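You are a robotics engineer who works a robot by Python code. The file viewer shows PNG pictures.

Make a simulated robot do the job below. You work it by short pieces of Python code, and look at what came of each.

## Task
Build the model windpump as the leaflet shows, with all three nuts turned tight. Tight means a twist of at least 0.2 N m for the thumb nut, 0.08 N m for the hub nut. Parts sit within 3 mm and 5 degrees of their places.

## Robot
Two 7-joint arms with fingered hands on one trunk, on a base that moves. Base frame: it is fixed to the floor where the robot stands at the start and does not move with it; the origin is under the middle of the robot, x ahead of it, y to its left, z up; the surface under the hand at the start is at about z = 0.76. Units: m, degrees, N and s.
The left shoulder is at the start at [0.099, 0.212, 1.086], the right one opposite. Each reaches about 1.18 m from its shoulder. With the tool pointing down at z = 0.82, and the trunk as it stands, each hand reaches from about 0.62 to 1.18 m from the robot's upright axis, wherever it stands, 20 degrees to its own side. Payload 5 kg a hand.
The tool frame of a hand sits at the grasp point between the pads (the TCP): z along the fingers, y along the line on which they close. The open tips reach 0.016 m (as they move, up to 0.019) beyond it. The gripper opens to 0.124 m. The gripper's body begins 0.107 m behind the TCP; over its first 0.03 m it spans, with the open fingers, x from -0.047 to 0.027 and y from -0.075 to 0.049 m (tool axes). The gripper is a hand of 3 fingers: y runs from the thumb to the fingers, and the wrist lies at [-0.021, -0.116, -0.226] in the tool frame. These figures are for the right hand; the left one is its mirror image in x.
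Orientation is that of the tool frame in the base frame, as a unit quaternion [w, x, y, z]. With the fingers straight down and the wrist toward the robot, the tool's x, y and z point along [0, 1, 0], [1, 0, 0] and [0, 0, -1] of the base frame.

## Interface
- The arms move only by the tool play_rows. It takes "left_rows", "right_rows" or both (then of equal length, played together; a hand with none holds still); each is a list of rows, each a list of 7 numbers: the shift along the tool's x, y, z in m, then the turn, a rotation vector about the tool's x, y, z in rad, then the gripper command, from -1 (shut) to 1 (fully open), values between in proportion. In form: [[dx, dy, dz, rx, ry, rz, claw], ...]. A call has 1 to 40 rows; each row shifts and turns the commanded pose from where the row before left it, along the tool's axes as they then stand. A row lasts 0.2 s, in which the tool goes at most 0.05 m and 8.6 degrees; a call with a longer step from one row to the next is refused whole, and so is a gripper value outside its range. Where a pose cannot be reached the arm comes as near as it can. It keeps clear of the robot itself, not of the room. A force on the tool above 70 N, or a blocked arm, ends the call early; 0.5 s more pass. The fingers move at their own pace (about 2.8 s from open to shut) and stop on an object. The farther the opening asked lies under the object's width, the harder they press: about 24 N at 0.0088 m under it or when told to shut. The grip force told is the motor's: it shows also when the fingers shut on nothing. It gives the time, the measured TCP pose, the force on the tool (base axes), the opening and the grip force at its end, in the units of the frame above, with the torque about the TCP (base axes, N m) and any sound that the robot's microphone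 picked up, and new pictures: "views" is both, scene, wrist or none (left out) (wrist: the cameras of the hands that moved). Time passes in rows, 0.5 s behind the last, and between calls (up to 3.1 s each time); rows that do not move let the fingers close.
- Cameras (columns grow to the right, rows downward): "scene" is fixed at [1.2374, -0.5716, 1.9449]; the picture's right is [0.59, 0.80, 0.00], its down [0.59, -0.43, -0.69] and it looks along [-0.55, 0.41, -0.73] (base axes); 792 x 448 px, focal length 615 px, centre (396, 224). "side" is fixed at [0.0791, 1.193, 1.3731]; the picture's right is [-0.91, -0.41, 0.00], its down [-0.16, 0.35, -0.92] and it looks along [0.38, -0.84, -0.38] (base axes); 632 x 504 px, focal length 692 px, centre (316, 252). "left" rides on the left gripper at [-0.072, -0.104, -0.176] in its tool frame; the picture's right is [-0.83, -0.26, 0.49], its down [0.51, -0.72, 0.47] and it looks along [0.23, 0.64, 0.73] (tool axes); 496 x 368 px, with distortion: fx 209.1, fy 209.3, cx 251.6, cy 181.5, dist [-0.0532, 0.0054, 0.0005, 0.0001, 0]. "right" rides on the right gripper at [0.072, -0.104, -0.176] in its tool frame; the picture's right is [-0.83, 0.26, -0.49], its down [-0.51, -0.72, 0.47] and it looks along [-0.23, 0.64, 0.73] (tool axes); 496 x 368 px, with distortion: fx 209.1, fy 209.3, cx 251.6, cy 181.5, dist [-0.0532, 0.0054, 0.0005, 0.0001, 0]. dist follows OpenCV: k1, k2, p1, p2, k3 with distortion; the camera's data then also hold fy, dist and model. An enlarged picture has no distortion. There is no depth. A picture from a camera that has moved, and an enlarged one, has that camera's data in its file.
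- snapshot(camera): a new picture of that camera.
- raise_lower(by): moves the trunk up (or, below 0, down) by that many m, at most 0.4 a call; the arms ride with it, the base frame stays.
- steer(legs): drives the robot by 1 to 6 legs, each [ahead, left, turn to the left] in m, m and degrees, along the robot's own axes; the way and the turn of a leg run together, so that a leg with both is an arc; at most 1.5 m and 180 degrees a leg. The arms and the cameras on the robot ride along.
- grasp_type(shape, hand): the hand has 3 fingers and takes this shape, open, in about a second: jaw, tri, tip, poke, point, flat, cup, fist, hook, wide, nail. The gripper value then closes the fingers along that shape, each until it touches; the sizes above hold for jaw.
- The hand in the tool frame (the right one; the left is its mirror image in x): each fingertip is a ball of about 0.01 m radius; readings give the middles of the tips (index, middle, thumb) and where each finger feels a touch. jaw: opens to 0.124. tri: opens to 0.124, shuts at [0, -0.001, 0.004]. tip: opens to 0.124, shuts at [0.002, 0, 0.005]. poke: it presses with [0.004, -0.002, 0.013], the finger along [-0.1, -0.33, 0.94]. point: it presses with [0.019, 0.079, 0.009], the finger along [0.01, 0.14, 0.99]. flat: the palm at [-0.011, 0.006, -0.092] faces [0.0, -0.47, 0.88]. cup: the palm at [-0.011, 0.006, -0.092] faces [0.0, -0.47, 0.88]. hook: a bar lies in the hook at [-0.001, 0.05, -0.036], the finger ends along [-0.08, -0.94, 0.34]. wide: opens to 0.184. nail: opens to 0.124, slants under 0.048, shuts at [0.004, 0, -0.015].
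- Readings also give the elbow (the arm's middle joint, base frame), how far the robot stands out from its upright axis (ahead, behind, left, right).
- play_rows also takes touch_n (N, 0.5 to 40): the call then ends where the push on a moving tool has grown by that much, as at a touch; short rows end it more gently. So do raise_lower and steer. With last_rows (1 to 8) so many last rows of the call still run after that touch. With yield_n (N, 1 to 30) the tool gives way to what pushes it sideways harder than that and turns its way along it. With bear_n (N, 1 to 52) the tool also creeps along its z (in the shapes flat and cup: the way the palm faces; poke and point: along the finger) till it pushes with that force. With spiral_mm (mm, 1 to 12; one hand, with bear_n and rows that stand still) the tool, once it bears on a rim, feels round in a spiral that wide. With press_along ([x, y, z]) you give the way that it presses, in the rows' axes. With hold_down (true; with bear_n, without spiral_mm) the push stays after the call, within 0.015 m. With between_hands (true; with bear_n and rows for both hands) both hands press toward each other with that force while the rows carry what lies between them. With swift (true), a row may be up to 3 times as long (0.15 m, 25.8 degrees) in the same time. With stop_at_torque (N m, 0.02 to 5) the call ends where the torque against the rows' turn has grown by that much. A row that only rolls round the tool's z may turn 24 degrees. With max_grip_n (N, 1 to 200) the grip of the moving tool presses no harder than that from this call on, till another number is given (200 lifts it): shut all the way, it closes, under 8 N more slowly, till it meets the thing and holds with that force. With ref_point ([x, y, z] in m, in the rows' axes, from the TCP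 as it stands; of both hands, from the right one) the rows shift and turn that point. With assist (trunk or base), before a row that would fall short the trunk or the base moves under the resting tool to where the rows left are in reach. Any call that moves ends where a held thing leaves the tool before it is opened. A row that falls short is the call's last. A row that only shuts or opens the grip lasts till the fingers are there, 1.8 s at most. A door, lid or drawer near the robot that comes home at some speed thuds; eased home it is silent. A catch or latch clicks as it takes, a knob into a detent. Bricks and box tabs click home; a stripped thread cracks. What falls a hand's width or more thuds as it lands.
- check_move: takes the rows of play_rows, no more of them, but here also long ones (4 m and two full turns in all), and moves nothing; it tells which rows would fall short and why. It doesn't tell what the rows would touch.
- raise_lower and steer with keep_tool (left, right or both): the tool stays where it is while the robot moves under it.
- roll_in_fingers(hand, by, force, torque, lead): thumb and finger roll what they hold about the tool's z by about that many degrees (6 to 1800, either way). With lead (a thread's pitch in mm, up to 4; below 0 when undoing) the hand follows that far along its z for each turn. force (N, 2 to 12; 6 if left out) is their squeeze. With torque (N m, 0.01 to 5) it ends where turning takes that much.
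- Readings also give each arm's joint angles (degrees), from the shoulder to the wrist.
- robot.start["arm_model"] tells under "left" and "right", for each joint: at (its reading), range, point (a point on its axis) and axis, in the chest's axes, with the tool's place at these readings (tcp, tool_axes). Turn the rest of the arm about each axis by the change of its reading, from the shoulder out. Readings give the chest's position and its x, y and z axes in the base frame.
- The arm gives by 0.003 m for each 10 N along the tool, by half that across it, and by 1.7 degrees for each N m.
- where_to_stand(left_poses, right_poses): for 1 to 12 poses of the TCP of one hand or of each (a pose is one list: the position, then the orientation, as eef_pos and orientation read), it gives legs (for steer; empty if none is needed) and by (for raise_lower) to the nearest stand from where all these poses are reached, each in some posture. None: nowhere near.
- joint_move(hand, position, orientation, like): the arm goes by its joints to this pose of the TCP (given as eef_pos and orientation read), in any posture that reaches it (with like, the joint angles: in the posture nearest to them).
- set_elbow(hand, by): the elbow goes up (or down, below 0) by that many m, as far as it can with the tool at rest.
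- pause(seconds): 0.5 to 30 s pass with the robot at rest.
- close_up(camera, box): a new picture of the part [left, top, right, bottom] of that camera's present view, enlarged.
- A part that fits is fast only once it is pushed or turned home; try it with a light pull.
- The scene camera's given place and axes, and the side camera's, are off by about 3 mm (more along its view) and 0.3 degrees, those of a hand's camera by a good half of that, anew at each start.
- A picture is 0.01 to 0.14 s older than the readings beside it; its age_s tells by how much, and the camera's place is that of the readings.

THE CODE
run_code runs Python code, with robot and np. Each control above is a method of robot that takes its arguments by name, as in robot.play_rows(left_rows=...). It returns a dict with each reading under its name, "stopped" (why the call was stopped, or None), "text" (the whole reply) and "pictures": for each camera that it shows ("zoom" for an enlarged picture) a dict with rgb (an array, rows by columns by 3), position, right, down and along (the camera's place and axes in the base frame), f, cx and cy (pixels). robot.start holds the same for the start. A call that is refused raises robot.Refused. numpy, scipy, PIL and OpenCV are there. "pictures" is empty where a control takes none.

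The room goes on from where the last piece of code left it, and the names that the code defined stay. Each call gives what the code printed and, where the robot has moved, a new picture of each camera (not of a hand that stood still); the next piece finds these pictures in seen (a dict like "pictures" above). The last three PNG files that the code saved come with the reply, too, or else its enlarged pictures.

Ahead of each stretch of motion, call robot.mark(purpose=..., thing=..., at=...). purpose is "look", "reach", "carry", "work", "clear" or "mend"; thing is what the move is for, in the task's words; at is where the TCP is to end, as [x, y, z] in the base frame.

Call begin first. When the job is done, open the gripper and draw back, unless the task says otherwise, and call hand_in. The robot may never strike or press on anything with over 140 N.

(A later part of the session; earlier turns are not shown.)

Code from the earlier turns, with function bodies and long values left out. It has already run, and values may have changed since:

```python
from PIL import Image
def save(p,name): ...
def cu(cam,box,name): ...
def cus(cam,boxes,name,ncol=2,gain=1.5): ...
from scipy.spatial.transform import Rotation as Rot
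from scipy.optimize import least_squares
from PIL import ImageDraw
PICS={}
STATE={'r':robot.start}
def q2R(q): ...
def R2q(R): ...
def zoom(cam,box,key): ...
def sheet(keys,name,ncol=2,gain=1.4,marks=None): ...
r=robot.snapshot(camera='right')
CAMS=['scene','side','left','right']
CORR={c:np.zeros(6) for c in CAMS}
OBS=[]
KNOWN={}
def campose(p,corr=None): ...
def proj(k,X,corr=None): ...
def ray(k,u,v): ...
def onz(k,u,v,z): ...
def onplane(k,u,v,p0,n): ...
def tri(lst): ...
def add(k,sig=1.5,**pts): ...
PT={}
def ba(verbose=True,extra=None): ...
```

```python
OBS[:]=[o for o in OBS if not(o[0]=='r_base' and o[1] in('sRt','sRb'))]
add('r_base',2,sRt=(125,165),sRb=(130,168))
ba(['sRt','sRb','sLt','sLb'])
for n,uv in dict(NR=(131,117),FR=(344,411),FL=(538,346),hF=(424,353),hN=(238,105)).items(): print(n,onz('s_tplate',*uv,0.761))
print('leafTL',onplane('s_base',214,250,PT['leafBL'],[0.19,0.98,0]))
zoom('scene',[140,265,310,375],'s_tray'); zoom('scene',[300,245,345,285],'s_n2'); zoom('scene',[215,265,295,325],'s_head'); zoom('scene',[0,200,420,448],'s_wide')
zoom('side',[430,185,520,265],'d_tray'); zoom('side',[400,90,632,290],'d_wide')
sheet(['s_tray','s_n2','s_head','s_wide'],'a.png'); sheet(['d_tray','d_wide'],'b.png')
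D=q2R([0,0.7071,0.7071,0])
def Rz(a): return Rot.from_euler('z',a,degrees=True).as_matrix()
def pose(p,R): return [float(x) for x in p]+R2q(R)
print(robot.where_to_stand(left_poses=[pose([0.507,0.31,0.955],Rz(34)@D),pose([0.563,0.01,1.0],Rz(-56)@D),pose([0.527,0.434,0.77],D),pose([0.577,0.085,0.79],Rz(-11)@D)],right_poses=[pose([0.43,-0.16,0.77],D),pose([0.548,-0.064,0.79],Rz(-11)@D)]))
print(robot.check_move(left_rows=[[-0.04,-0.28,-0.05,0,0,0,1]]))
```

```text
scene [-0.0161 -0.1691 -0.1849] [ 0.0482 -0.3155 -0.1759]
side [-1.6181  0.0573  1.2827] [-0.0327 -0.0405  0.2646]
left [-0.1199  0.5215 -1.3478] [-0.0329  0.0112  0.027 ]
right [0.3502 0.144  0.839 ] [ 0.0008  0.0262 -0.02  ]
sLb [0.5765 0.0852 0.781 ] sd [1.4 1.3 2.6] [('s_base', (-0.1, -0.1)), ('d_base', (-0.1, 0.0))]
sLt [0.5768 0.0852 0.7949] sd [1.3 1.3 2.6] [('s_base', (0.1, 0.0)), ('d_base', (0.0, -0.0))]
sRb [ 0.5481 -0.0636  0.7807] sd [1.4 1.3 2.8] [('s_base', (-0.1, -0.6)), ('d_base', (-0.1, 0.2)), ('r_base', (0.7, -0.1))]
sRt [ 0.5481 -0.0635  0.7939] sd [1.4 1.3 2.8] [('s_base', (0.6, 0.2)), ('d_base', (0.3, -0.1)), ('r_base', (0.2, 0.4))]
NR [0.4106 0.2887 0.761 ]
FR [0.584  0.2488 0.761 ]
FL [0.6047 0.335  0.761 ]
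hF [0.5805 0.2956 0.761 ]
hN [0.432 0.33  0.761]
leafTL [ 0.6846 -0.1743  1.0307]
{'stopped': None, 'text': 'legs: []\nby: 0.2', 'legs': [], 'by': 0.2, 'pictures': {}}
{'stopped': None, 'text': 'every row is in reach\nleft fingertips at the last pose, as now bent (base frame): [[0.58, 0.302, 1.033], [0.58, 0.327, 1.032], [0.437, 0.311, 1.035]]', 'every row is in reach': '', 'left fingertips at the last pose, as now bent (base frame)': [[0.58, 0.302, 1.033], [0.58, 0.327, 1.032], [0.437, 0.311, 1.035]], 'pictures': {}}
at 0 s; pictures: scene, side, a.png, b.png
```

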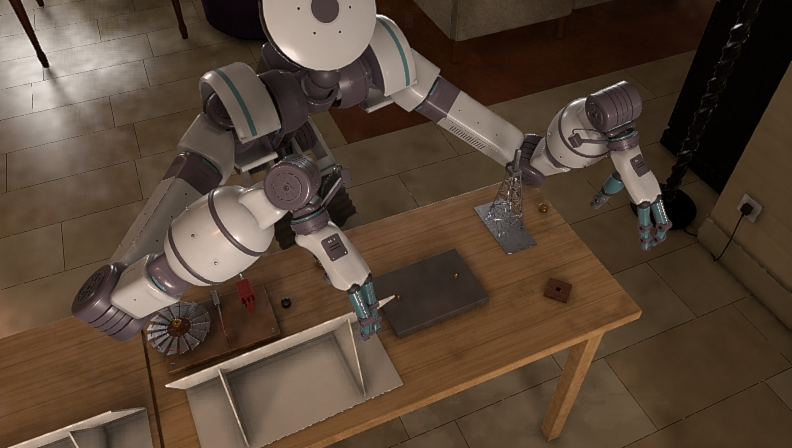

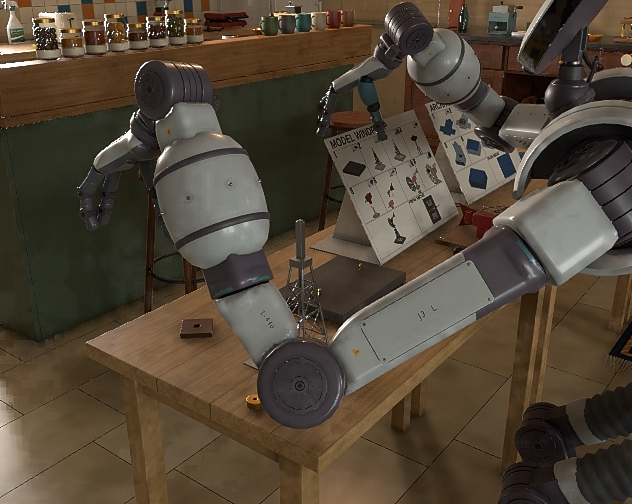

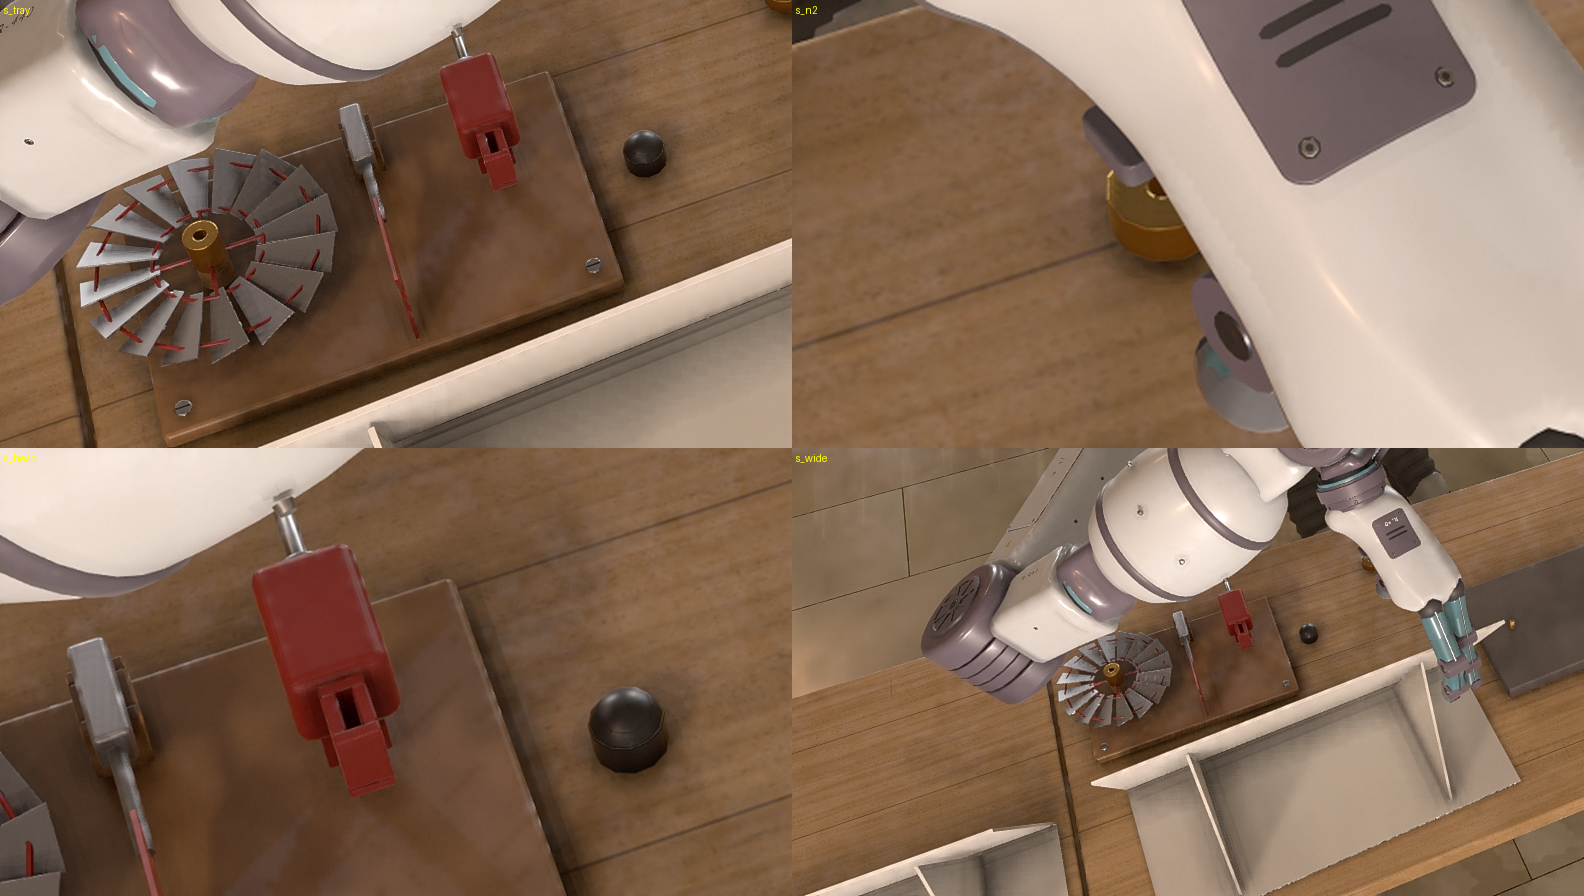

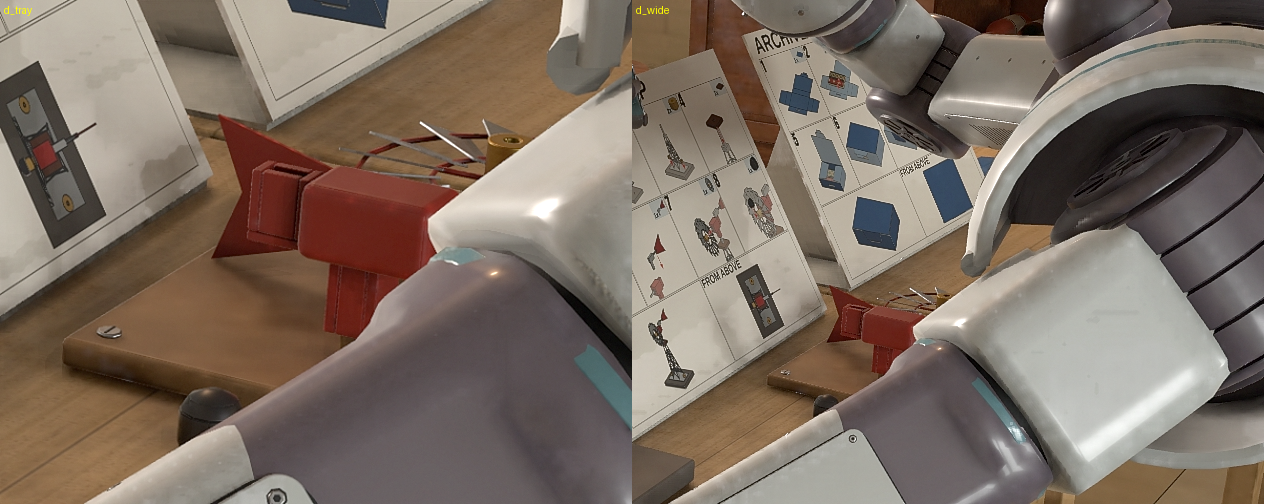

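```python
AM=robot.start['arm_model']
def fk(h,q,chest=None,full=False):
    m=AM[h]; R=np.eye(3); t=np.zeros(3); pts=[];axs=[]
    for i in range(7):
        p=np.array(m['point'][i]);a=np.array(m['axis'][i]);a=a/np.linalg.norm(a)
        pts.append(R@p+t);axs.append(R@a)
        th=np.radians(q[i]-m['at'][i]);K=np.array([[0,-a[2],a[1]],[a[2],0,-a[0]],[-a[1],a[0],0]])
        Ri=np.eye(3)+np.sin(th)*K+(1-np.cos(th))*K@K
        t=R@(p-Ri@p)+t; R=R@Ri
    P=R@np.array(m['tcp'])+t; Rt=R@np.array(m['tool_axes']).T
    cp,cR=chest if chest is not None else chest_now()
    if full: return cp+cR@P,cR@Rt,np.array(pts)@cR.T+cp,np.array(axs)@cR.T
    return cp+cR@P,cR@Rt
def chest_now():
    r=STATE['r']; return np.array(r['chest position']),np.array(r['chest axes']).T
def ik(h,p,R,q0,chest=None,w=0.0,iters=60):
    q=np.array(q0,float); rg=np.array(AM[h]['range']); mid=rg.mean(1); half=(rg[:,1]-rg[:,0])/2
    for it in range(iters):
        P,Rt,pts,axs=fk(h,q,chest,True)
        e=np.r_[p-P,0.3*Rot.from_matrix(R@Rt.T).as_rotvec()]
        J=np.vstack([np.cross(axs,P-pts).T,0.3*axs.T])
        Jp=J.T@np.linalg.inv(J@J.T+1e-4*np.eye(6))
        dq=Jp@e
        if w and it<iters-10:
            s=(q-mid)/half; dq+=(np.eye(7)-Jp@J)@(-w*s**7)
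        m=np.abs(dq).max()
        if m>0.3: dq*=0.3/m
        q=np.clip(q+np.degrees(dq),rg[:,0],rg[:,1])
        if not w and np.linalg.norm(e)<1e-4: break
    P,Rt,pts,axs=fk(h,q,chest,True)
    err=np.linalg.norm(np.r_[p-P,0.3*Rot.from_matrix(R@Rt.T).as_rotvec()])
    return q,err,pts[3],np.minimum(q-rg[:,0],rg[:,1]-q).min()
print(fk('left',robot.start['left_joint angles'],full=True)[:3])
def Ry(a): return Rot.from_euler('y',a,degrees=True).as_matrix()
def Rx(a): return Rot.from_euler('x',a,degrees=True).as_matrix()
print('tray',[onz('s_tray',*uv,0.77) for uv in [(549,72),(623,283),(168,437)]])
print('hubnut',onz('s_tray',644,147,0.775),'n2',onz('s_n2',365,185,0.774),'wheel',onz('s_tray',200,235,0.83),'head',onz('s_tray',478,92,0.84),'tail',onz('s_tray',357,130,0.82))
print('leaf top',onz('s_wide',712,171,1.03),onz('s_wide',299,334,1.03))
```

```text
(array([0.7891, 0.3509, 0.987 ]), array([[-0.0005,  0.9999,  0.0005],
       [ 1.    ,  0.0006, -0.0003],
       [-0.0003,  0.0005, -0.9999]]), array([[0.0984, 0.1278, 1.0866],
       [0.0984, 0.2116, 1.0866],
       [0.191 , 0.289 , 1.0088],
       [0.4317, 0.4656, 0.853 ],
       [0.5288, 0.4476, 0.9603],
       [0.6732, 0.3722, 1.2125],
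       [0.7064, 0.3722, 1.1686]]))
tray [array([ 0.3078, -0.2944,  0.77  ]), array([ 0.4633, -0.3302,  0.77  ]), array([ 0.4062, -0.5695,  0.77  ])]
hubnut [ 0.3926 -0.277   0.775 ] n2 [ 0.3353 -0.1501  0.774 ] wheel [ 0.3436 -0.5096  0.83  ] head [ 0.3525 -0.3491  0.84  ] tail [ 0.3207 -0.4113  0.82  ]
leaf top [ 0.6817 -0.1728  1.03  ] [ 0.6088 -0.5835  1.03  ]
at 0 s; pictures: none, as the robot has not moved
```

```python
Hh=Ry(-90)@D   # z ahead, y up
tasks={'L tower':('left',[0.507,0.31,0.955],Rz(-13)@D),'L tower77':('left',[0.507,0.31,0.955],Rz(77)@D),'L set-11':('left',[0.563,0.01,0.99],Rz(-11)@D),'L set-101':('left',[0.563,0.01,0.99],Rz(-101)@D),
'L nut':('left',[0.527,0.434,0.77],Rz(0)@D),'L stud':('left',[0.577,0.085,0.79],Rz(-11)@D),'L plat':('left',[0.741,0.267,0.77],Rz(30)@D),'L platset':('left',[0.563,0.01,1.05],Rz(-11)@D),
'R nut':('right',[0.335,-0.15,0.77],Rz(0)@D),'R stud':('right',[0.548,-0.064,0.79],Rz(-11)@D),
'R head':('right',[0.35,-0.35,0.83],Rz(77)@D),'R headset':('right',[0.563,0.01,1.10],Rz(79)@D),'R tail':('right',[0.32,-0.41,0.82],Rz(77)@D),
'R wheel':('right',[0.343,-0.51,0.82],Rz(-11)@D),'R wheelset':('right',[0.48,0.02,1.04],Rz(-11)@Hh),'R wheelset90':('right',[0.48,0.02,1.04],Rz(-11)@Rx(-90)@Hh),'R hub':('right',[0.39,-0.277,0.77],Rz(0)@D)}
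def best(h,p,R,chest,n=4):
    rg=np.array(AM[h]['range']); out=[]
    rs=np.random.RandomState(0)
    seeds=[robot.start[h+'_joint angles']]
    for s in seeds:
        q,e,el,m=ik(h,np.array(p),R,s,chest,w=0.3,iters=70)
        out.append((e>0.002,-m,q,el,e))
    out.sort(key=lambda x:x[:2]); return out[0]
for back,tilt,zc in [(0.15,20,1.3),(0.3,20,1.3)]:
    chest=(np.array([0.05-back,0,zc]),Ry(tilt)); print(back,tilt,zc)
    for n,(h,p,R) in tasks.items():
        b=best(h,p,R,chest); print('  ',n,'err %.3f'%b[4],'margin %.0f'%-b[1],np.round(b[2]),np.round(b[3],2))
```

```text
0.15 20 1.3
   L tower err 0.000 margin 23 [ 43.  57. -23. 121.  49. -75.  27.] [0.05 0.61 1.06]
   L tower77 err 0.000 margin 6 [  45.  -17.   11.  115.  -59. -108.   36.] [0.15 0.08 0.89]
   L set-11 err 0.000 margin 30 [ 85.  35. -70. 114.  41. -84.  60.] [0.3  0.46 1.13]
   L set-101 err 0.000 margin 37 [ 86.  32. -64.  91.  97. -78. -49.] [0.31 0.44 1.14]
   L nut err 0.000 margin 40 [ 24.  38.  -1. 104.  33. -67.  10.] [-0.02  0.51  0.92]
   L stud err 0.000 margin 39 [ 45.  25. -36. 105.  18. -76.  29.] [0.13 0.39 0.9 ]
   L plat err 0.000 margin 38 [ 55.  18. -25.  76.   2. -77.  49.] [0.21 0.35 0.94]
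   L platset err 0.000 margin 29 [ 97.  37. -77. 115.  49. -83.  65.] [0.32 0.47 1.21]
   R nut err 0.046 margin 0 [  76.   57. -102.  135. -164.   77.  -85.] [ 0.16 -0.59  1.12]
   R stud err 0.000 margin 16 [  99.   34. -112.  108. -148.   72.  -75.] [ 0.32 -0.45  1.2 ]
   R head err 0.339 margin 0 [  23.   63.  -14.  113.  -89.   68. -172.] [-0.04 -0.64  1.07]
   R headset err 0.144 margin 0 [  94.   34.  -64.   98.  -89.   74. -172.] [ 0.32 -0.45  1.19]
   R tail err 0.387 margin 0 [  13.   68.   -7.  110.  -82.   66. -172.] [-0.07 -0.65  1.11]
   R wheel err 0.000 margin 8 [  70.   95.  -89.  124. -156.   38. -102.] [-0.09 -0.69  1.3 ]
   R wheelset err 0.228 margin 0 [ 129.  -23. -147.  116. -127.  115.   11.] [ 0.34 -0.01  1.4 ]
   R wheelset90 err 0.131 margin 0 [ 146.  -23. -147.  137. -164.  103.  -86.] [ 0.29 -0.01  1.52]
   R hub err 0.000 margin 1 [  37.   66.  -51.  128. -163.   62. -114.] [ 0.   -0.64  1.09]
0.3 20 1.3
   L tower err 0.000 margin 39 [ 59.  44. -29.  98.  47. -76.  15.] [0.02 0.53 1.04]
   L tower77 err 0.000 margin 10 [  59.  -13.   13.   90.  -55. -103.   47.] [0.09 0.11 0.95]
   L set-11 err 0.000 margin 34 [ 80.  22. -54.  89.  36. -81.  39.] [0.17 0.37 1.08]
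   L set-101 err 0.000 margin 32 [ 93.  18. -64.  56.  99. -83. -68.] [0.22 0.33 1.17]
   L nut err 0.000 margin 51 [ 45.  33. -11.  81.  32. -64.   4.] [-0.03  0.46  0.94]
   L stud err 0.000 margin 40 [ 59.  17. -36.  79.  22. -68.  21.] [0.08 0.33 0.95]
   L plat err 0.000 margin 25 [ 80.   7. -29.  27.   3. -55.  46.] [0.2  0.26 1.08]
   L platset err 0.000 margin 33 [ 88.  25. -60.  90.  44. -82.  43.] [0.19 0.38 1.14]
   R nut err 0.000 margin 6 [  82.   51.  -97.  117. -158.   66.  -95.] [ 0.06 -0.56  1.14]
   R stud err 0.000 margin 25 [ 100.   26. -109.   84. -139.   60.  -89.] [ 0.2  -0.39  1.2 ]
   R head err 0.366 margin 0 [  51.   53.  -32.   90.  -89.   75. -172.] [-0.05 -0.58  1.05]
   R headset err 0.250 margin 0 [  97.   20.  -60.   65.  -89.   79. -172.] [ 0.22 -0.34  1.21]
   R tail err 0.399 margin 0 [  43.   54.  -22.   89.  -89.   79. -172.] [-0.08 -0.59  1.04]
   R wheel err 0.000 margin 24 [  55.   80.  -61.  108. -140.   45. -121.] [-0.15 -0.68  1.21]
   R wheelset err 0.170 margin 0 [ 122.  -13. -147.  100. -164.  115.  -22.] [ 0.23 -0.09  1.36]
   R wheelset90 err 0.145 margin 0 [ 140.   -5. -147.  120. -164.   83. -102.] [ 0.2  -0.15  1.5 ]
   R hub err 0.000 margin 13 [  72.   60.  -80.  109. -151.   55. -113.] [-0.01 -0.61  1.13]
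at 0 s; pictures: none, as the robot has not moved
```

```python
def best(h,p,R,chest,seeds=None):
    out=[]
    for s in seeds or [[60,40,-30,100,40,-70,15],[40,40,-30,110,90,-40,-70],[40,20,-30,110,-20,-30,50],[30,20,-30,120,0,30,0]]:
        q,e,el,m=ik(h,np.array(p),R,s,chest,w=0.3,iters=60)
        out.append((e>0.002,-m,q,el,e))
    out.sort(key=lambda x:x[:2]); return out
tasks['R wheel79']=('right',[0.343,-0.51,0.82],Rz(79)@D)
tasks['R wheelset45']=('right',[0.48,0.02,1.04],Rz(-11)@Rx(-45)@Hh)
for back,tilt,zc in [(0.25,20,1.3),(0.35,20,1.3)]:
    chest=(np.array([0.05-back,0,zc]),Ry(tilt)); print(back,tilt,zc)
    for n,(h,p,R) in tasks.items():
        if h=='left': continue
        bb=best(h,p,R,chest)
        for b in (bb if 'wheelset' in n else bb[:1]): print('  ',n,'err %.3f'%b[4],'margin %.0f'%-b[1],np.round(b[2]),np.round(b[3],2))
```

```text
0.25 20 1.3
   R nut err 0.000 margin 21 [ 18.  13. -14. 123.   1. -82.  19.] [-0.16 -0.31  0.82]
   R stud err 0.000 margin 33 [ 56.  20. -46.  93.   9. -82.  54.] [ 0.11 -0.35  0.94]
   R head err 0.000 margin 41 [ 41.  63. -32. 103.  95. -67. -59.] [-0.07 -0.63  1.08]
   R headset err 0.000 margin 49 [106.  30. -79.  80. 104. -66. -32.] [ 0.25 -0.42  1.27]
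   R tail err 0.000 margin 42 [ 32.  67. -24. 102.  99. -66. -66.] [-0.11 -0.65  1.1 ]
   R wheel err 0.000 margin 30 [  8.  51.   8. 114.  36. -66.  27.] [-0.21 -0.59  0.99]
   R wheelset err 0.000 margin 36 [  37.   13.  -49.  104. -103.  -60.   94.] [-0.02 -0.3   0.85]
   R wheelset err 0.000 margin 27 [ 28.   4. -36. 104.  64.  47. -80.] [-0.09 -0.22  0.82]
   R wheelset err 0.000 margin 23 [ 26.   0. -33. 104.  59.  43. -77.] [-0.1  -0.2   0.82]
   R wheelset err 0.000 margin 20 [ 23.  -3. -29. 104.  52.  40. -73.] [-0.12 -0.17  0.82]
   R wheelset90 err 0.000 margin 21 [ 35.  17. -36. 123. -11. -39. -58.] [-0.03 -0.33  0.85]
   R wheelset90 err 0.000 margin 21 [ 49.  30. -53. 123. -23. -44. -31.] [ 0.04 -0.43  0.93]
   R wheelset90 err 0.000 margin 21 [ 59.  35. -65. 123. -27. -49. -18.] [ 0.09 -0.46  0.98]
   R wheelset90 err 0.000 margin 21 [ 62.  36. -68. 123. -28. -50. -14.] [ 0.1  -0.47  1.  ]
   R hub err 0.000 margin 28 [ 22.  28.  -9. 116.  17. -76.  20.] [-0.13 -0.43  0.87]
   R wheel79 err 0.000 margin 53 [ 88.  78. -94.  88. -52.  56.  91.] [-0.05 -0.67  1.24]
   R wheelset45 err 0.000 margin 29 [ 30.  15. -37. 115. -83. -25.  40.] [-0.07 -0.32  0.84]
   R wheelset45 err 0.000 margin 29 [ 33.  19. -42. 115. -81. -30.  42.] [-0.05 -0.34  0.85]
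   R wheelset45 err 0.000 margin 18 [ 19.  -5. -20. 115. -24.  -0. -33.] [-0.16 -0.16  0.82]
   R wheelset45 err 0.000 margin 18 [ 19.  -5. -19. 115.   7.  -0. -64.] [-0.16 -0.16  0.82]
0.35 20 1.3
   R nut err 0.000 margin 33 [ 30.  13. -16. 111.   4. -81.  19.] [-0.17 -0.31  0.84]
   R stud err 0.000 margin 38 [ 64.  15. -45.  74.  11. -74.  49.] [ 0.06 -0.31  0.97]
   R head err 0.000 margin 56 [ 90.  62. -91.  87. -62.  52. 111.] [-0.04 -0.62  1.21]
   R headset err 0.000 margin 42 [ 118.   19. -103.   55.  -49.   61.  127.] [ 0.18 -0.33  1.35]
   R tail err 0.000 margin 57 [ 80.  67. -79.  87. -63.  56. 106.] [-0.09 -0.64  1.19]
   R wheel err 0.000 margin 42 [ 27.  48.  -3. 102.  35. -68.  23.] [-0.21 -0.56  0.98]
   R wheelset err 0.000 margin 34 [  46.   11.  -49.   91. -100.  -60.  101.] [-0.05 -0.28  0.88]
   R wheelset err 0.000 margin 27 [ 39.   4. -37.  91.  68.  49. -76.] [-0.09 -0.22  0.85]
   R wheelset err 0.000 margin 23 [ 37.  -0. -32.  91.  61.  45. -73.] [-0.11 -0.19  0.84]
   R wheelset err 0.000 margin 19 [ 35.  -4. -28.  91.  55.  41. -69.] [-0.13 -0.16  0.84]
   R wheelset90 err 0.000 margin 34 [ 44.  16. -36. 110.  -5. -33. -59.] [-0.06 -0.32  0.88]
   R wheelset90 err 0.000 margin 34 [ 59.  29. -56. 110. -20. -38. -25.] [ 0.01 -0.42  0.97]
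   R wheelset90 err 0.000 margin 34 [ 64.  32. -63. 110. -23. -40. -17.] [ 0.03 -0.44  1.  ]
   R wheelset90 err 0.000 margin 34 [ 69.  34. -70. 110. -26. -42. -10.] [ 0.04 -0.45  1.03]
   R hub err 0.000 margin 42 [ 36.  29. -17. 102.  20. -72.  21.] [-0.13 -0.44  0.9 ]
   R wheel79 err 0.000 margin 53 [ 90.  66. -93.  71. -50.  62.  89.] [-0.07 -0.63  1.22]
   R wheelset45 err 0.000 margin 37 [ 40.  14. -38. 102. -86. -24.  50.] [-0.09 -0.31  0.86]
   R wheelset45 err 0.000 margin 36 [ 40.  13. -36. 102. -87. -22.  49.] [-0.1  -0.3   0.86]
   R wheelset45 err 0.000 margin 18 [ 31.  -5. -18. 102.  15.   2. -68.] [-0.16 -0.16  0.83]
   R wheelset45 err 0.000 margin 17 [ 30.  -6. -17. 102. -20.   2. -34.] [-0.16 -0.15  0.83]
at 0 s; pictures: none, as the robot has not moved
```

```python
zoom('scene',[0,0,792,448],'s_all0')
for uv in [(232,40),(265,35),(460,68),(190,36),(340,140)]: print(onz('s_all0',*uv,0))
def upd(r,show=True):
    if 'left_eef_pos' in r or 'right_eef_pos' in r:
        d=dict(STATE['r']); d.update(r); STATE['r']=d
    if show: print(r['text'])
    return r
robot.mark(purpose='reach',thing='tower',at=[0.54,0.35,1.186])
r=upd(robot.raise_lower(by=0.2))
```

```text
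[-2.0714  0.6072  0.    ]
[-2.0054  0.7961  0.    ]
[-1.0201  1.5221  0.    ]
[-2.2663  0.4208  0.    ]
[-0.8773  0.6202  0.    ]
t: 3.0
left_eef_pos: [0.7918, 0.3513, 1.185]
left_orientation: [0.0, 0.707, 0.707, -0.001]
left_force: [0.6, 0.5, -0.1]
left_torque: [-0.01, 0.06, 0.03]
left_opening: 0.1237
left_grasp_force: 0.0
left_shape: jaw
left_fingertips: [[-0.0089, 0.0712, 0.0042], [0.0169, 0.0713, 0.0046], [-0.0003, -0.0715, 0.0022]]
left_joint angles: [76.7, 33.2, -11.5, 99.9, 37.1, -108.2, 15.8]
left_elbow: [0.4085, 0.4696, 1.0749]
right_eef_pos: [0.6495, -0.2478, 1.2274]
right_orientation: [-0.001, 0.707, 0.707, -0.003]
right_force: [0.6, 0.1, 0.2]
right_torque: [-0.01, 0.0, 0.02]
right_opening: 0.1237
right_grasp_force: 0.1
right_shape: jaw
right_fingertips: [[0.0089, 0.0707, 0.0038], [-0.0164, 0.0703, 0.0051], [-0.0006, -0.0723, 0.0015]]
right_joint angles: [97.2, 57.0, -46.5, 122.7, -114.1, 100.2, -127.2]
right_elbow: [0.3386, -0.5976, 1.23]
trunk travel left (down, up): [-0.475, 0.088]
robot x, y, heading: [0.0013, -0.0004, 0.1]
stands out: [0.887, 0.26, 0.556, 0.692]
chest position: [0.0431, -0.0009, 1.291]
chest axes: [[0.9191, 0.0, -0.3941], [0.0, 1.0, -0.0001], [0.3941, 0.0001, 0.9191]]
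at 3 s; pictures: scene, right, left, side, 047_zoom.png
```

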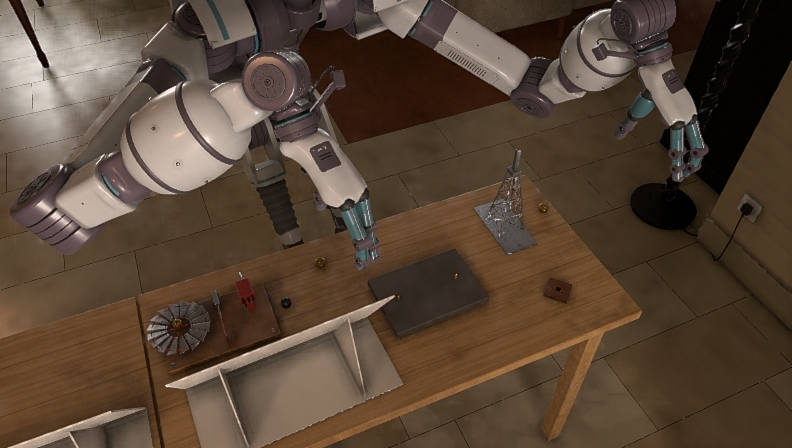

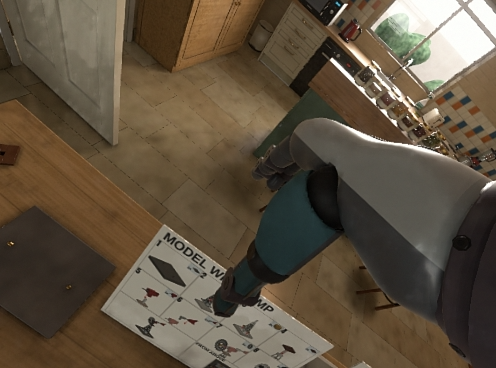

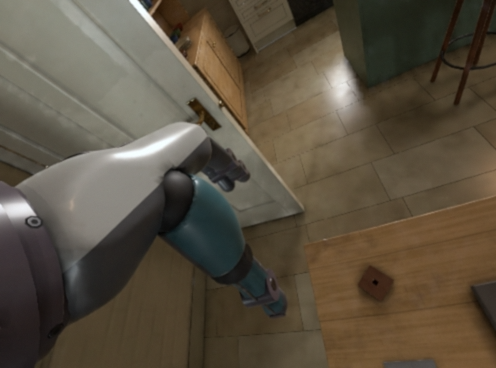

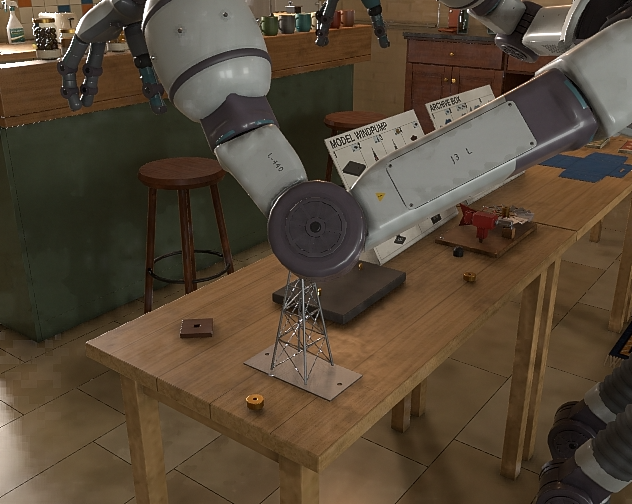

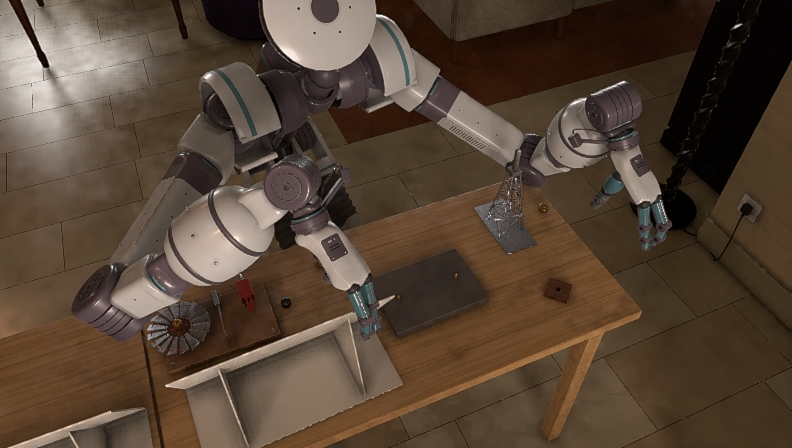

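```python
zoom('side',[450,190,540,260],'d_tray2'); zoom('side',[435,235,495,290],'d_nuts2'); zoom('side',[235,330,370,420],'d_tplate'); zoom('side',[230,385,280,420],'d_n1')
zoom('scene',[205,262,285,330],'s_tray2'); zoom('scene',[270,250,340,315],'s_nuts2')
zoom('right',[0,195,130,345],'r_base2'); zoom('left',[340,255,470,368],'l_plat2')
sheet(['d_tray2','d_nuts2','d_tplate','d_n1'],'a.png'); sheet(['s_tray2','s_nuts2'],'b.png'); sheet(['r_base2','l_plat2'],'c.png')
```

```text
at 3 s; pictures: a.png, b.png, c.png
```

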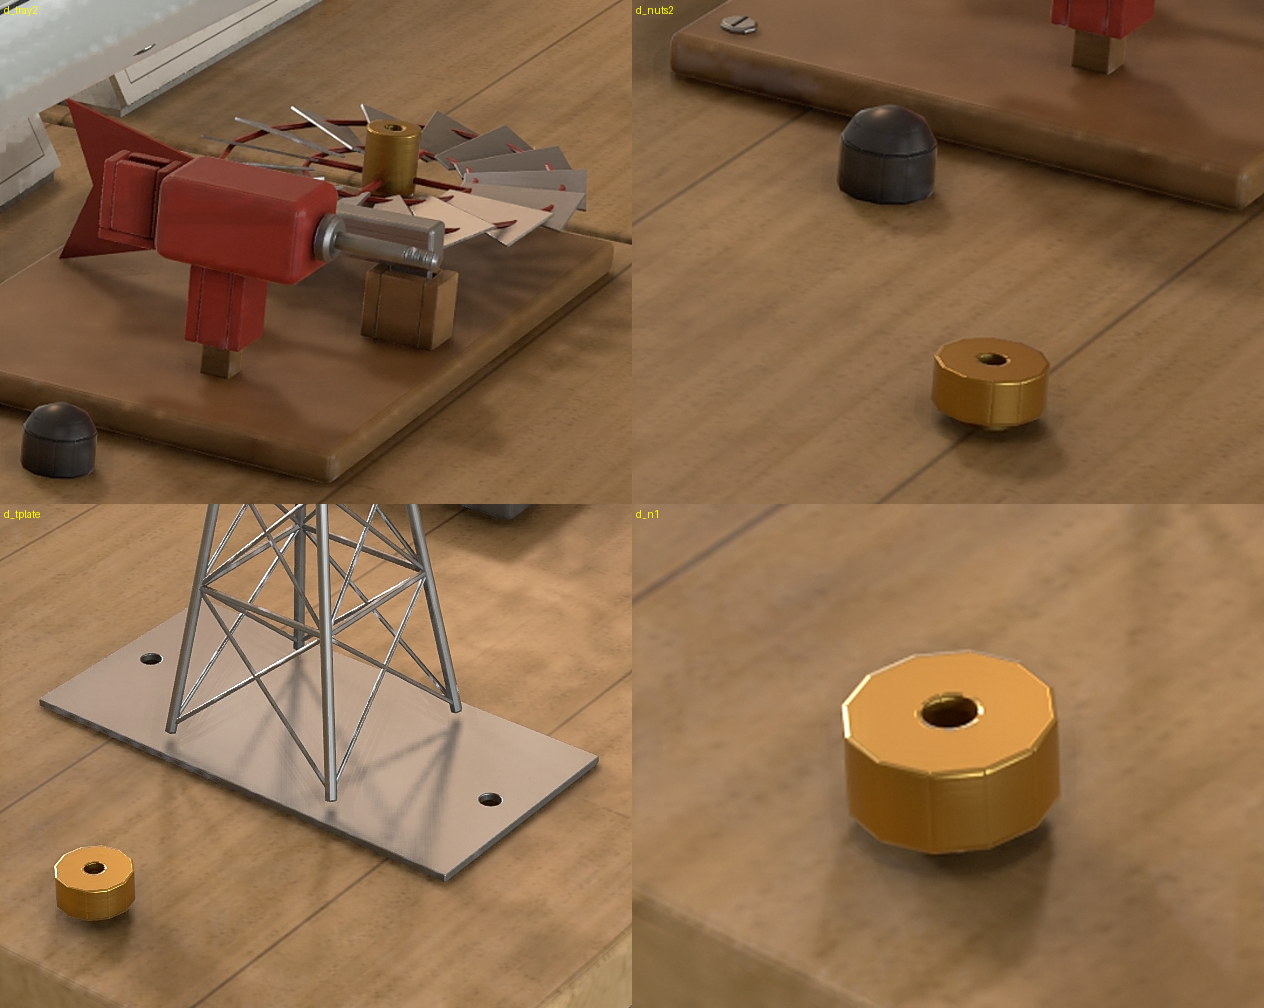

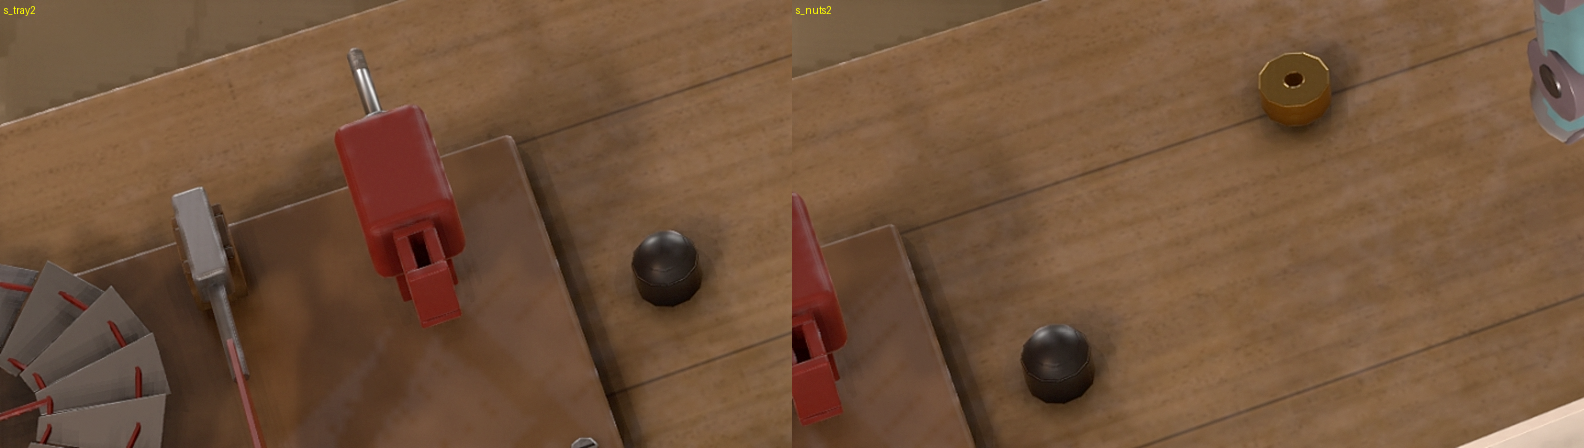

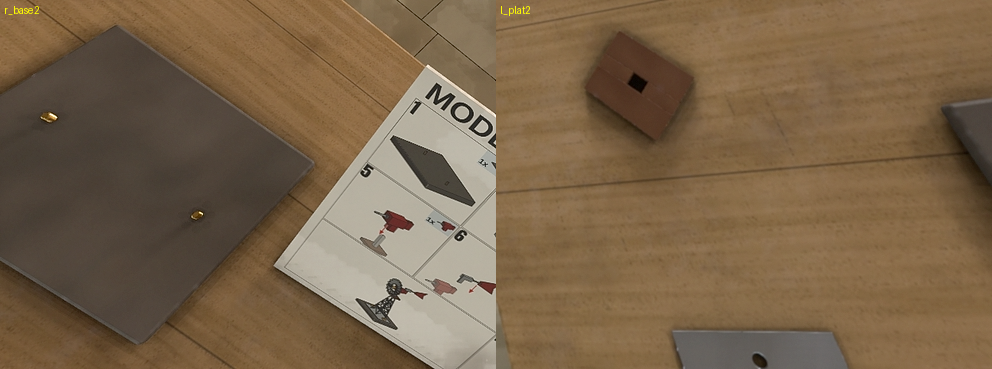

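```python
add('d_tplate',hF=(151,155),hN=(490,295),n1=(94,364),tFL=(41,197),tNL=(445,372),tNR=(598,255))
add('s_tplate',hF=(424,353),hN=(238,105),tNR=(131,117),tFR=(344,410))
add('d_n1',n1=(318,207))
add('d_nuts2',n2=(360,359),screwFL=(107,22)); add('s_nuts2',n2=(502,79)); add('s_tray',screwFL=(593,265),whub=(200,235))
add('d_tray2',whub=(393,127))
add('d_tray2',3,axtip=(434,261)); add('s_tray2',3,axtip=(355,53))
add('r_base2',sLt=(44,116),sLb=(53,118),sRt=(196,214),sRb=(200,216),leafBL=(275,265),leafTL=(428,66))
add('r_base2',2,bFR=(314,162),bNR=(136,342),bFL=(116,26))
add('l_plat2',pC=(123,31),pD=(198,77),pA=(160,141),pB=(90,91),tFL=(176,331),tFR=(336,332),hF=(263,360))
ba()
robot.mark(purpose='reach',thing='tower',at=[0.54,0.35,1.185])
r=upd(robot.steer(legs=[[-0.25,0,0]]))
```

```text
scene [ 0.0213 -0.0855  0.1717] [ 0.0494 -0.326  -0.1856]
side [-1.5549  0.2014  1.6173] [-0.0161 -0.0333  0.2544]
left [-0.3683  0.4439 -1.7769] [-0.0276  0.0641 -0.022 ]
right [0.3858 0.3262 1.3022] [-0.0979  0.0408 -0.0731]
axtip [ 0.2861 -0.335   0.8257] sd [1.8 1.8 3. ] [('d_tray2', (0.7, -0.5)), ('s_tray2', (0.7, 0.7))]
bFL [0.6657 0.1118 0.78  ] sd [1.8 2.2 4.1] [('s_base', (0.1, -0.1)), ('r_base2', (0.1, 0.1))]
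bFR [ 0.6223 -0.1222  0.7798] sd [1.5 1.4 2.7] [('s_base', (0.5, 1.0)), ('d_base', (1.2, -0.3)), ('r_base', (-0.5, -1.4)), ('r_base2', (0.3, 1.1))]
bNL [0.5034 0.1422 0.7804] sd [1.6 1.9 2.5] [('s_base', (-1.4, -0.7)), ('d_base', (-0.9, 0.2))]
bNR [ 0.4575 -0.0891  0.7803] sd [1.4 1.4 2.6] [('d_base', (-1.5, 0.2)), ('r_base', (-0.8, -0.5)), ('r_base2', (1.4, 2.1))]
hF [0.5813 0.2943 0.7624] sd [1.3 1.3 2.1] [('d_tplate', (-0.1, -0.1)), ('s_tplate', (0.4, 0.3)), ('l_plat2', (0.4, 0.5))]
hN [0.4332 0.3287 0.7625] sd [1.3 1.4 2.2] [('d_tplate', (0.7, -0.2)), ('s_tplate', (0.8, 0.4))]
kFL [0.522  0.3204 0.9585] sd [1.2 1.2 1.8] [('s_ttop', (-0.3, -0.1)), ('d_ttop', (-0.2, 0.0))]
kNR [0.4922 0.3016 0.9584] sd [1.2 1.3 1.8] [('s_ttop', (-1.4, -0.6)), ('d_ttop', (-0.9, 0.2))]
leafBL [ 0.5323 -0.1455  0.7613] sd [1.4 1.3 2.7] [('d_base', (0.2, 0.0)), ('r_base', (0.2, -0.9)), ('r_base2', (-0.3, 0.8))]
leafTL [ 0.681  -0.1719  1.0249] sd [1.4 1.2 2. ] [('s_base', (0.1, -0.0)), ('r_base2', (0.1, 0.2))]
n1 [0.5269 0.434  0.7746] sd [1.3 1.4 2.1] [('s_tplate', (-0.9, -0.3)), ('d_nut', (0.3, 0.3)), ('d_tplate', (0.2, 0.0)), ('d_n1', (-0.5, -0.1))]
n2 [ 0.3359 -0.1489  0.7739] sd [1.5 1.4 2.7] [('d_nuts2', (-0.1, 0.1)), ('s_nuts2', (-0.2, -0.2))]
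pA [0.7028 0.2769 0.7681] sd [1.3 1.1 2. ] [('s_plat', (-1.2, -0.1)), ('d_plat', (-0.1, -0.1)), ('l_plat', (-1.7, -0.1)), ('l_plat2', (1.6, -0.5))]
pB [0.751  0.3046 0.7683] sd [1.3 1.2 2. ] [('s_plat', (-0.2, 0.6)), ('d_plat', (0.4, -0.3)), ('l_plat', (-0.6, 1.4)), ('l_plat2', (-1.2, -2.9))]
pC [0.7786 0.2568 0.7683] sd [1.3 1.2 2. ] [('s_plat', (0.3, -0.1)), ('d_plat', (-0.2, 0.0)), ('l_plat', (0.4, 0.3)), ('l_plat2', (0.6, -0.2))]
pD [0.7305 0.2286 0.7678] sd [1.3 1.1 2.1] [('s_plat', (1.6, -0.1)), ('d_plat', (0.5, 0.3)), ('l_plat', (0.4, -0.5)), ('l_plat2', (0.9, 0.4))]
sLb [0.5765 0.0849 0.7812] sd [1.3 1.3 2.2] [('s_base', (-0.0, 0.0)), ('d_base', (-0.5, -0.1)), ('r_base2', (-0.1, 1.2))]
sLt [0.5763 0.0854 0.7952] sd [1.3 1.3 2.2] [('s_base', (0.3, -1.1)), ('d_base', (0.3, 0.3)), ('r_base2', (1.3, -0.4))]
sRb [ 0.5481 -0.0642  0.7808] sd [1.3 1.2 2.4] [('s_base', (-0.7, -0.1)), ('d_base', (-0.2, 0.1)), ('r_base', (0.9, -1.0)), ('r_base2', (-1.2, 0.0))]
sRt [ 0.5481 -0.0639  0.7941] sd [1.3 1.2 2.4] [('s_base', (0.3, 0.3)), ('d_base', (0.1, -0.1)), ('r_base', (-0.1, -0.6)), ('r_base2', (-0.1, 0.8))]
screwFL [ 0.4449 -0.3386  0.7725] sd [1.5 1.7 2.9] [('d_nuts2', (0.1, -0.0)), ('s_tray', (0.1, 0.1))]
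tFL [0.6045 0.3346 0.7613] sd [1.3 1.3 2.1] [('s_tplate', (-0.3, -0.1)), ('d_nut', (0.4, -0.2)), ('d_tplate', (-1.0, 0.3)), ('l_plat2', (0.2, 0.0))]
tFR [0.5847 0.2473 0.7633] sd [1.5 1.4 2.7] [('s_tplate', (0.1, 0.0)), ('l_plat2', (0.0, 0.0))]
tNR [0.41   0.2885 0.7607] sd [1.4 1.4 2.2] [('d_tplate', (-0.5, 0.1)), ('s_tplate', (-0.6, -0.3))]
ttop [0.5073 0.31   1.0207] sd [1.2 1.3 1.7] [('s_ttop', (1.5, 0.7)), ('d_ttop', (0.9, -0.2))]
whub [ 0.3289 -0.5087  0.8116] sd [1.8 1.9 3.2] [('s_tray', (0.0, 0.0)), ('d_tray2', (0.0, -0.0))]
t: 5.5
left_eef_pos: [0.5398, 0.3504, 1.1874]
left_orientation: [0.0, 0.708, 0.706, -0.001]
left_force: [0.5, -0.2, -0.9]
left_torque: [0.01, -0.01, 0.02]
left_opening: 0.1237
left_grasp_force: 0.1
left_shape: jaw
left_fingertips: [[-0.0089, 0.0712, 0.0042], [0.0169, 0.0713, 0.0046], [-0.0003, -0.0715, 0.0022]]
left_joint angles: [76.8, 33.3, -11.4, 100.0, 37.1, -108.2, 15.8]
left_elbow: [0.1567, 0.4663, 1.071]
right_eef_pos: [0.3975, -0.2507, 1.2278]
right_orientation: [0.0, 0.707, 0.707, -0.002]
right_force: [-0.1, 0.6, -0.3]
right_torque: [0.01, 0.0, 0.02]
right_opening: 0.1237
right_grasp_force: 0.1
right_shape: jaw
right_fingertips: [[0.0089, 0.0707, 0.0038], [-0.0164, 0.0703, 0.0051], [-0.0006, -0.0723, 0.0015]]
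right_joint angles: [97.2, 57.1, -46.4, 122.7, -114.1, 100.2, -127.2]
right_elbow: [0.0877, -0.5991, 1.2291]
trunk travel left (down, up): [-0.473, 0.09]
robot x, y, heading: [-0.2503, 0.0025, -0.2]
stands out: [0.886, 0.26, 0.556, 0.693]
chest position: [-0.2065, -0.0001, 1.2895]
chest axes: [[0.9194, -0.0012, -0.3934], [0.0013, 1.0, 0.0], [0.3934, -0.0005, 0.9194]]
at 5 s; pictures: scene, right, left, side
```

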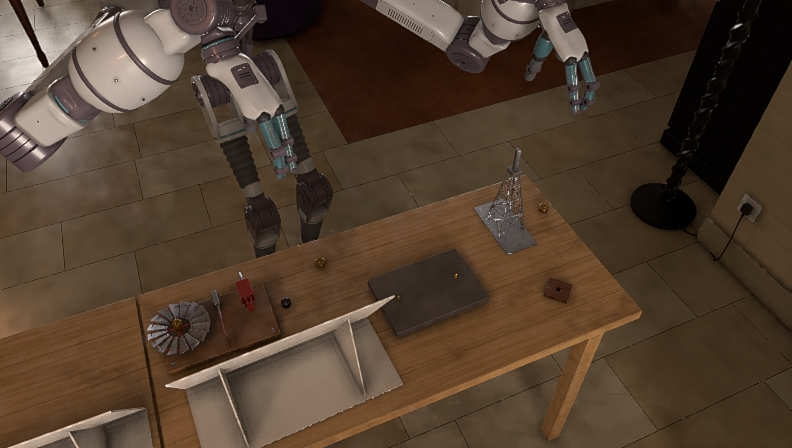

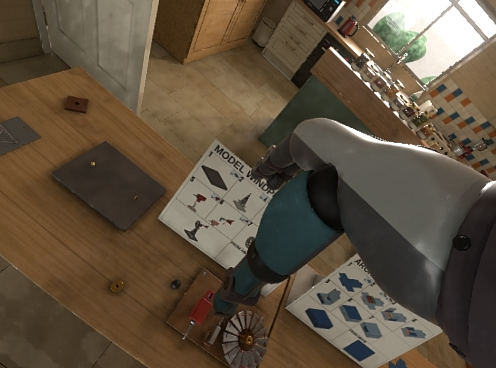

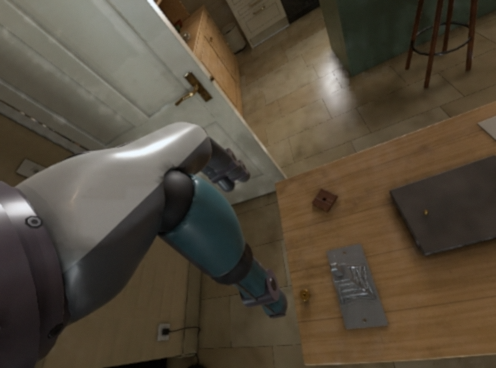

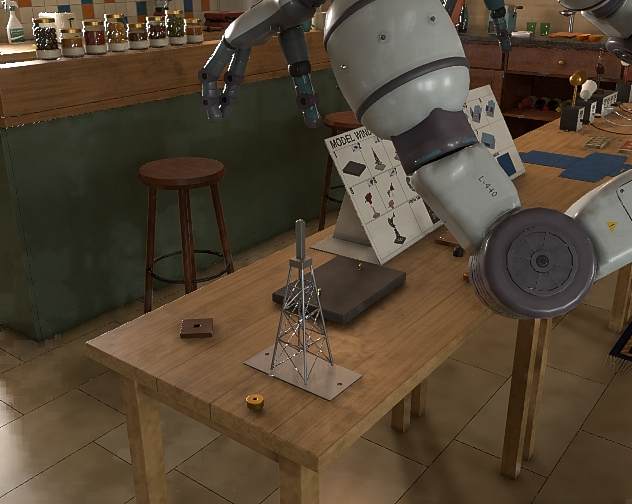

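```python
zoom('left',[295,235,405,335],'l_tow3'); zoom('left',[385,170,496,260],'l_base3'); zoom('left',[295,180,365,225],'l_plat3')
zoom('right',[45,135,175,235],'r_base3'); zoom('right',[100,265,230,350],'r_nuts3'); zoom('right',[170,280,280,368],'r_tray3')
sheet(['l_tow3','l_base3','l_plat3','r_base3','r_nuts3','r_tray3'],'a.png',ncol=3,gain=1.7)
```

```text
at 5 s; pictures: a.png
```

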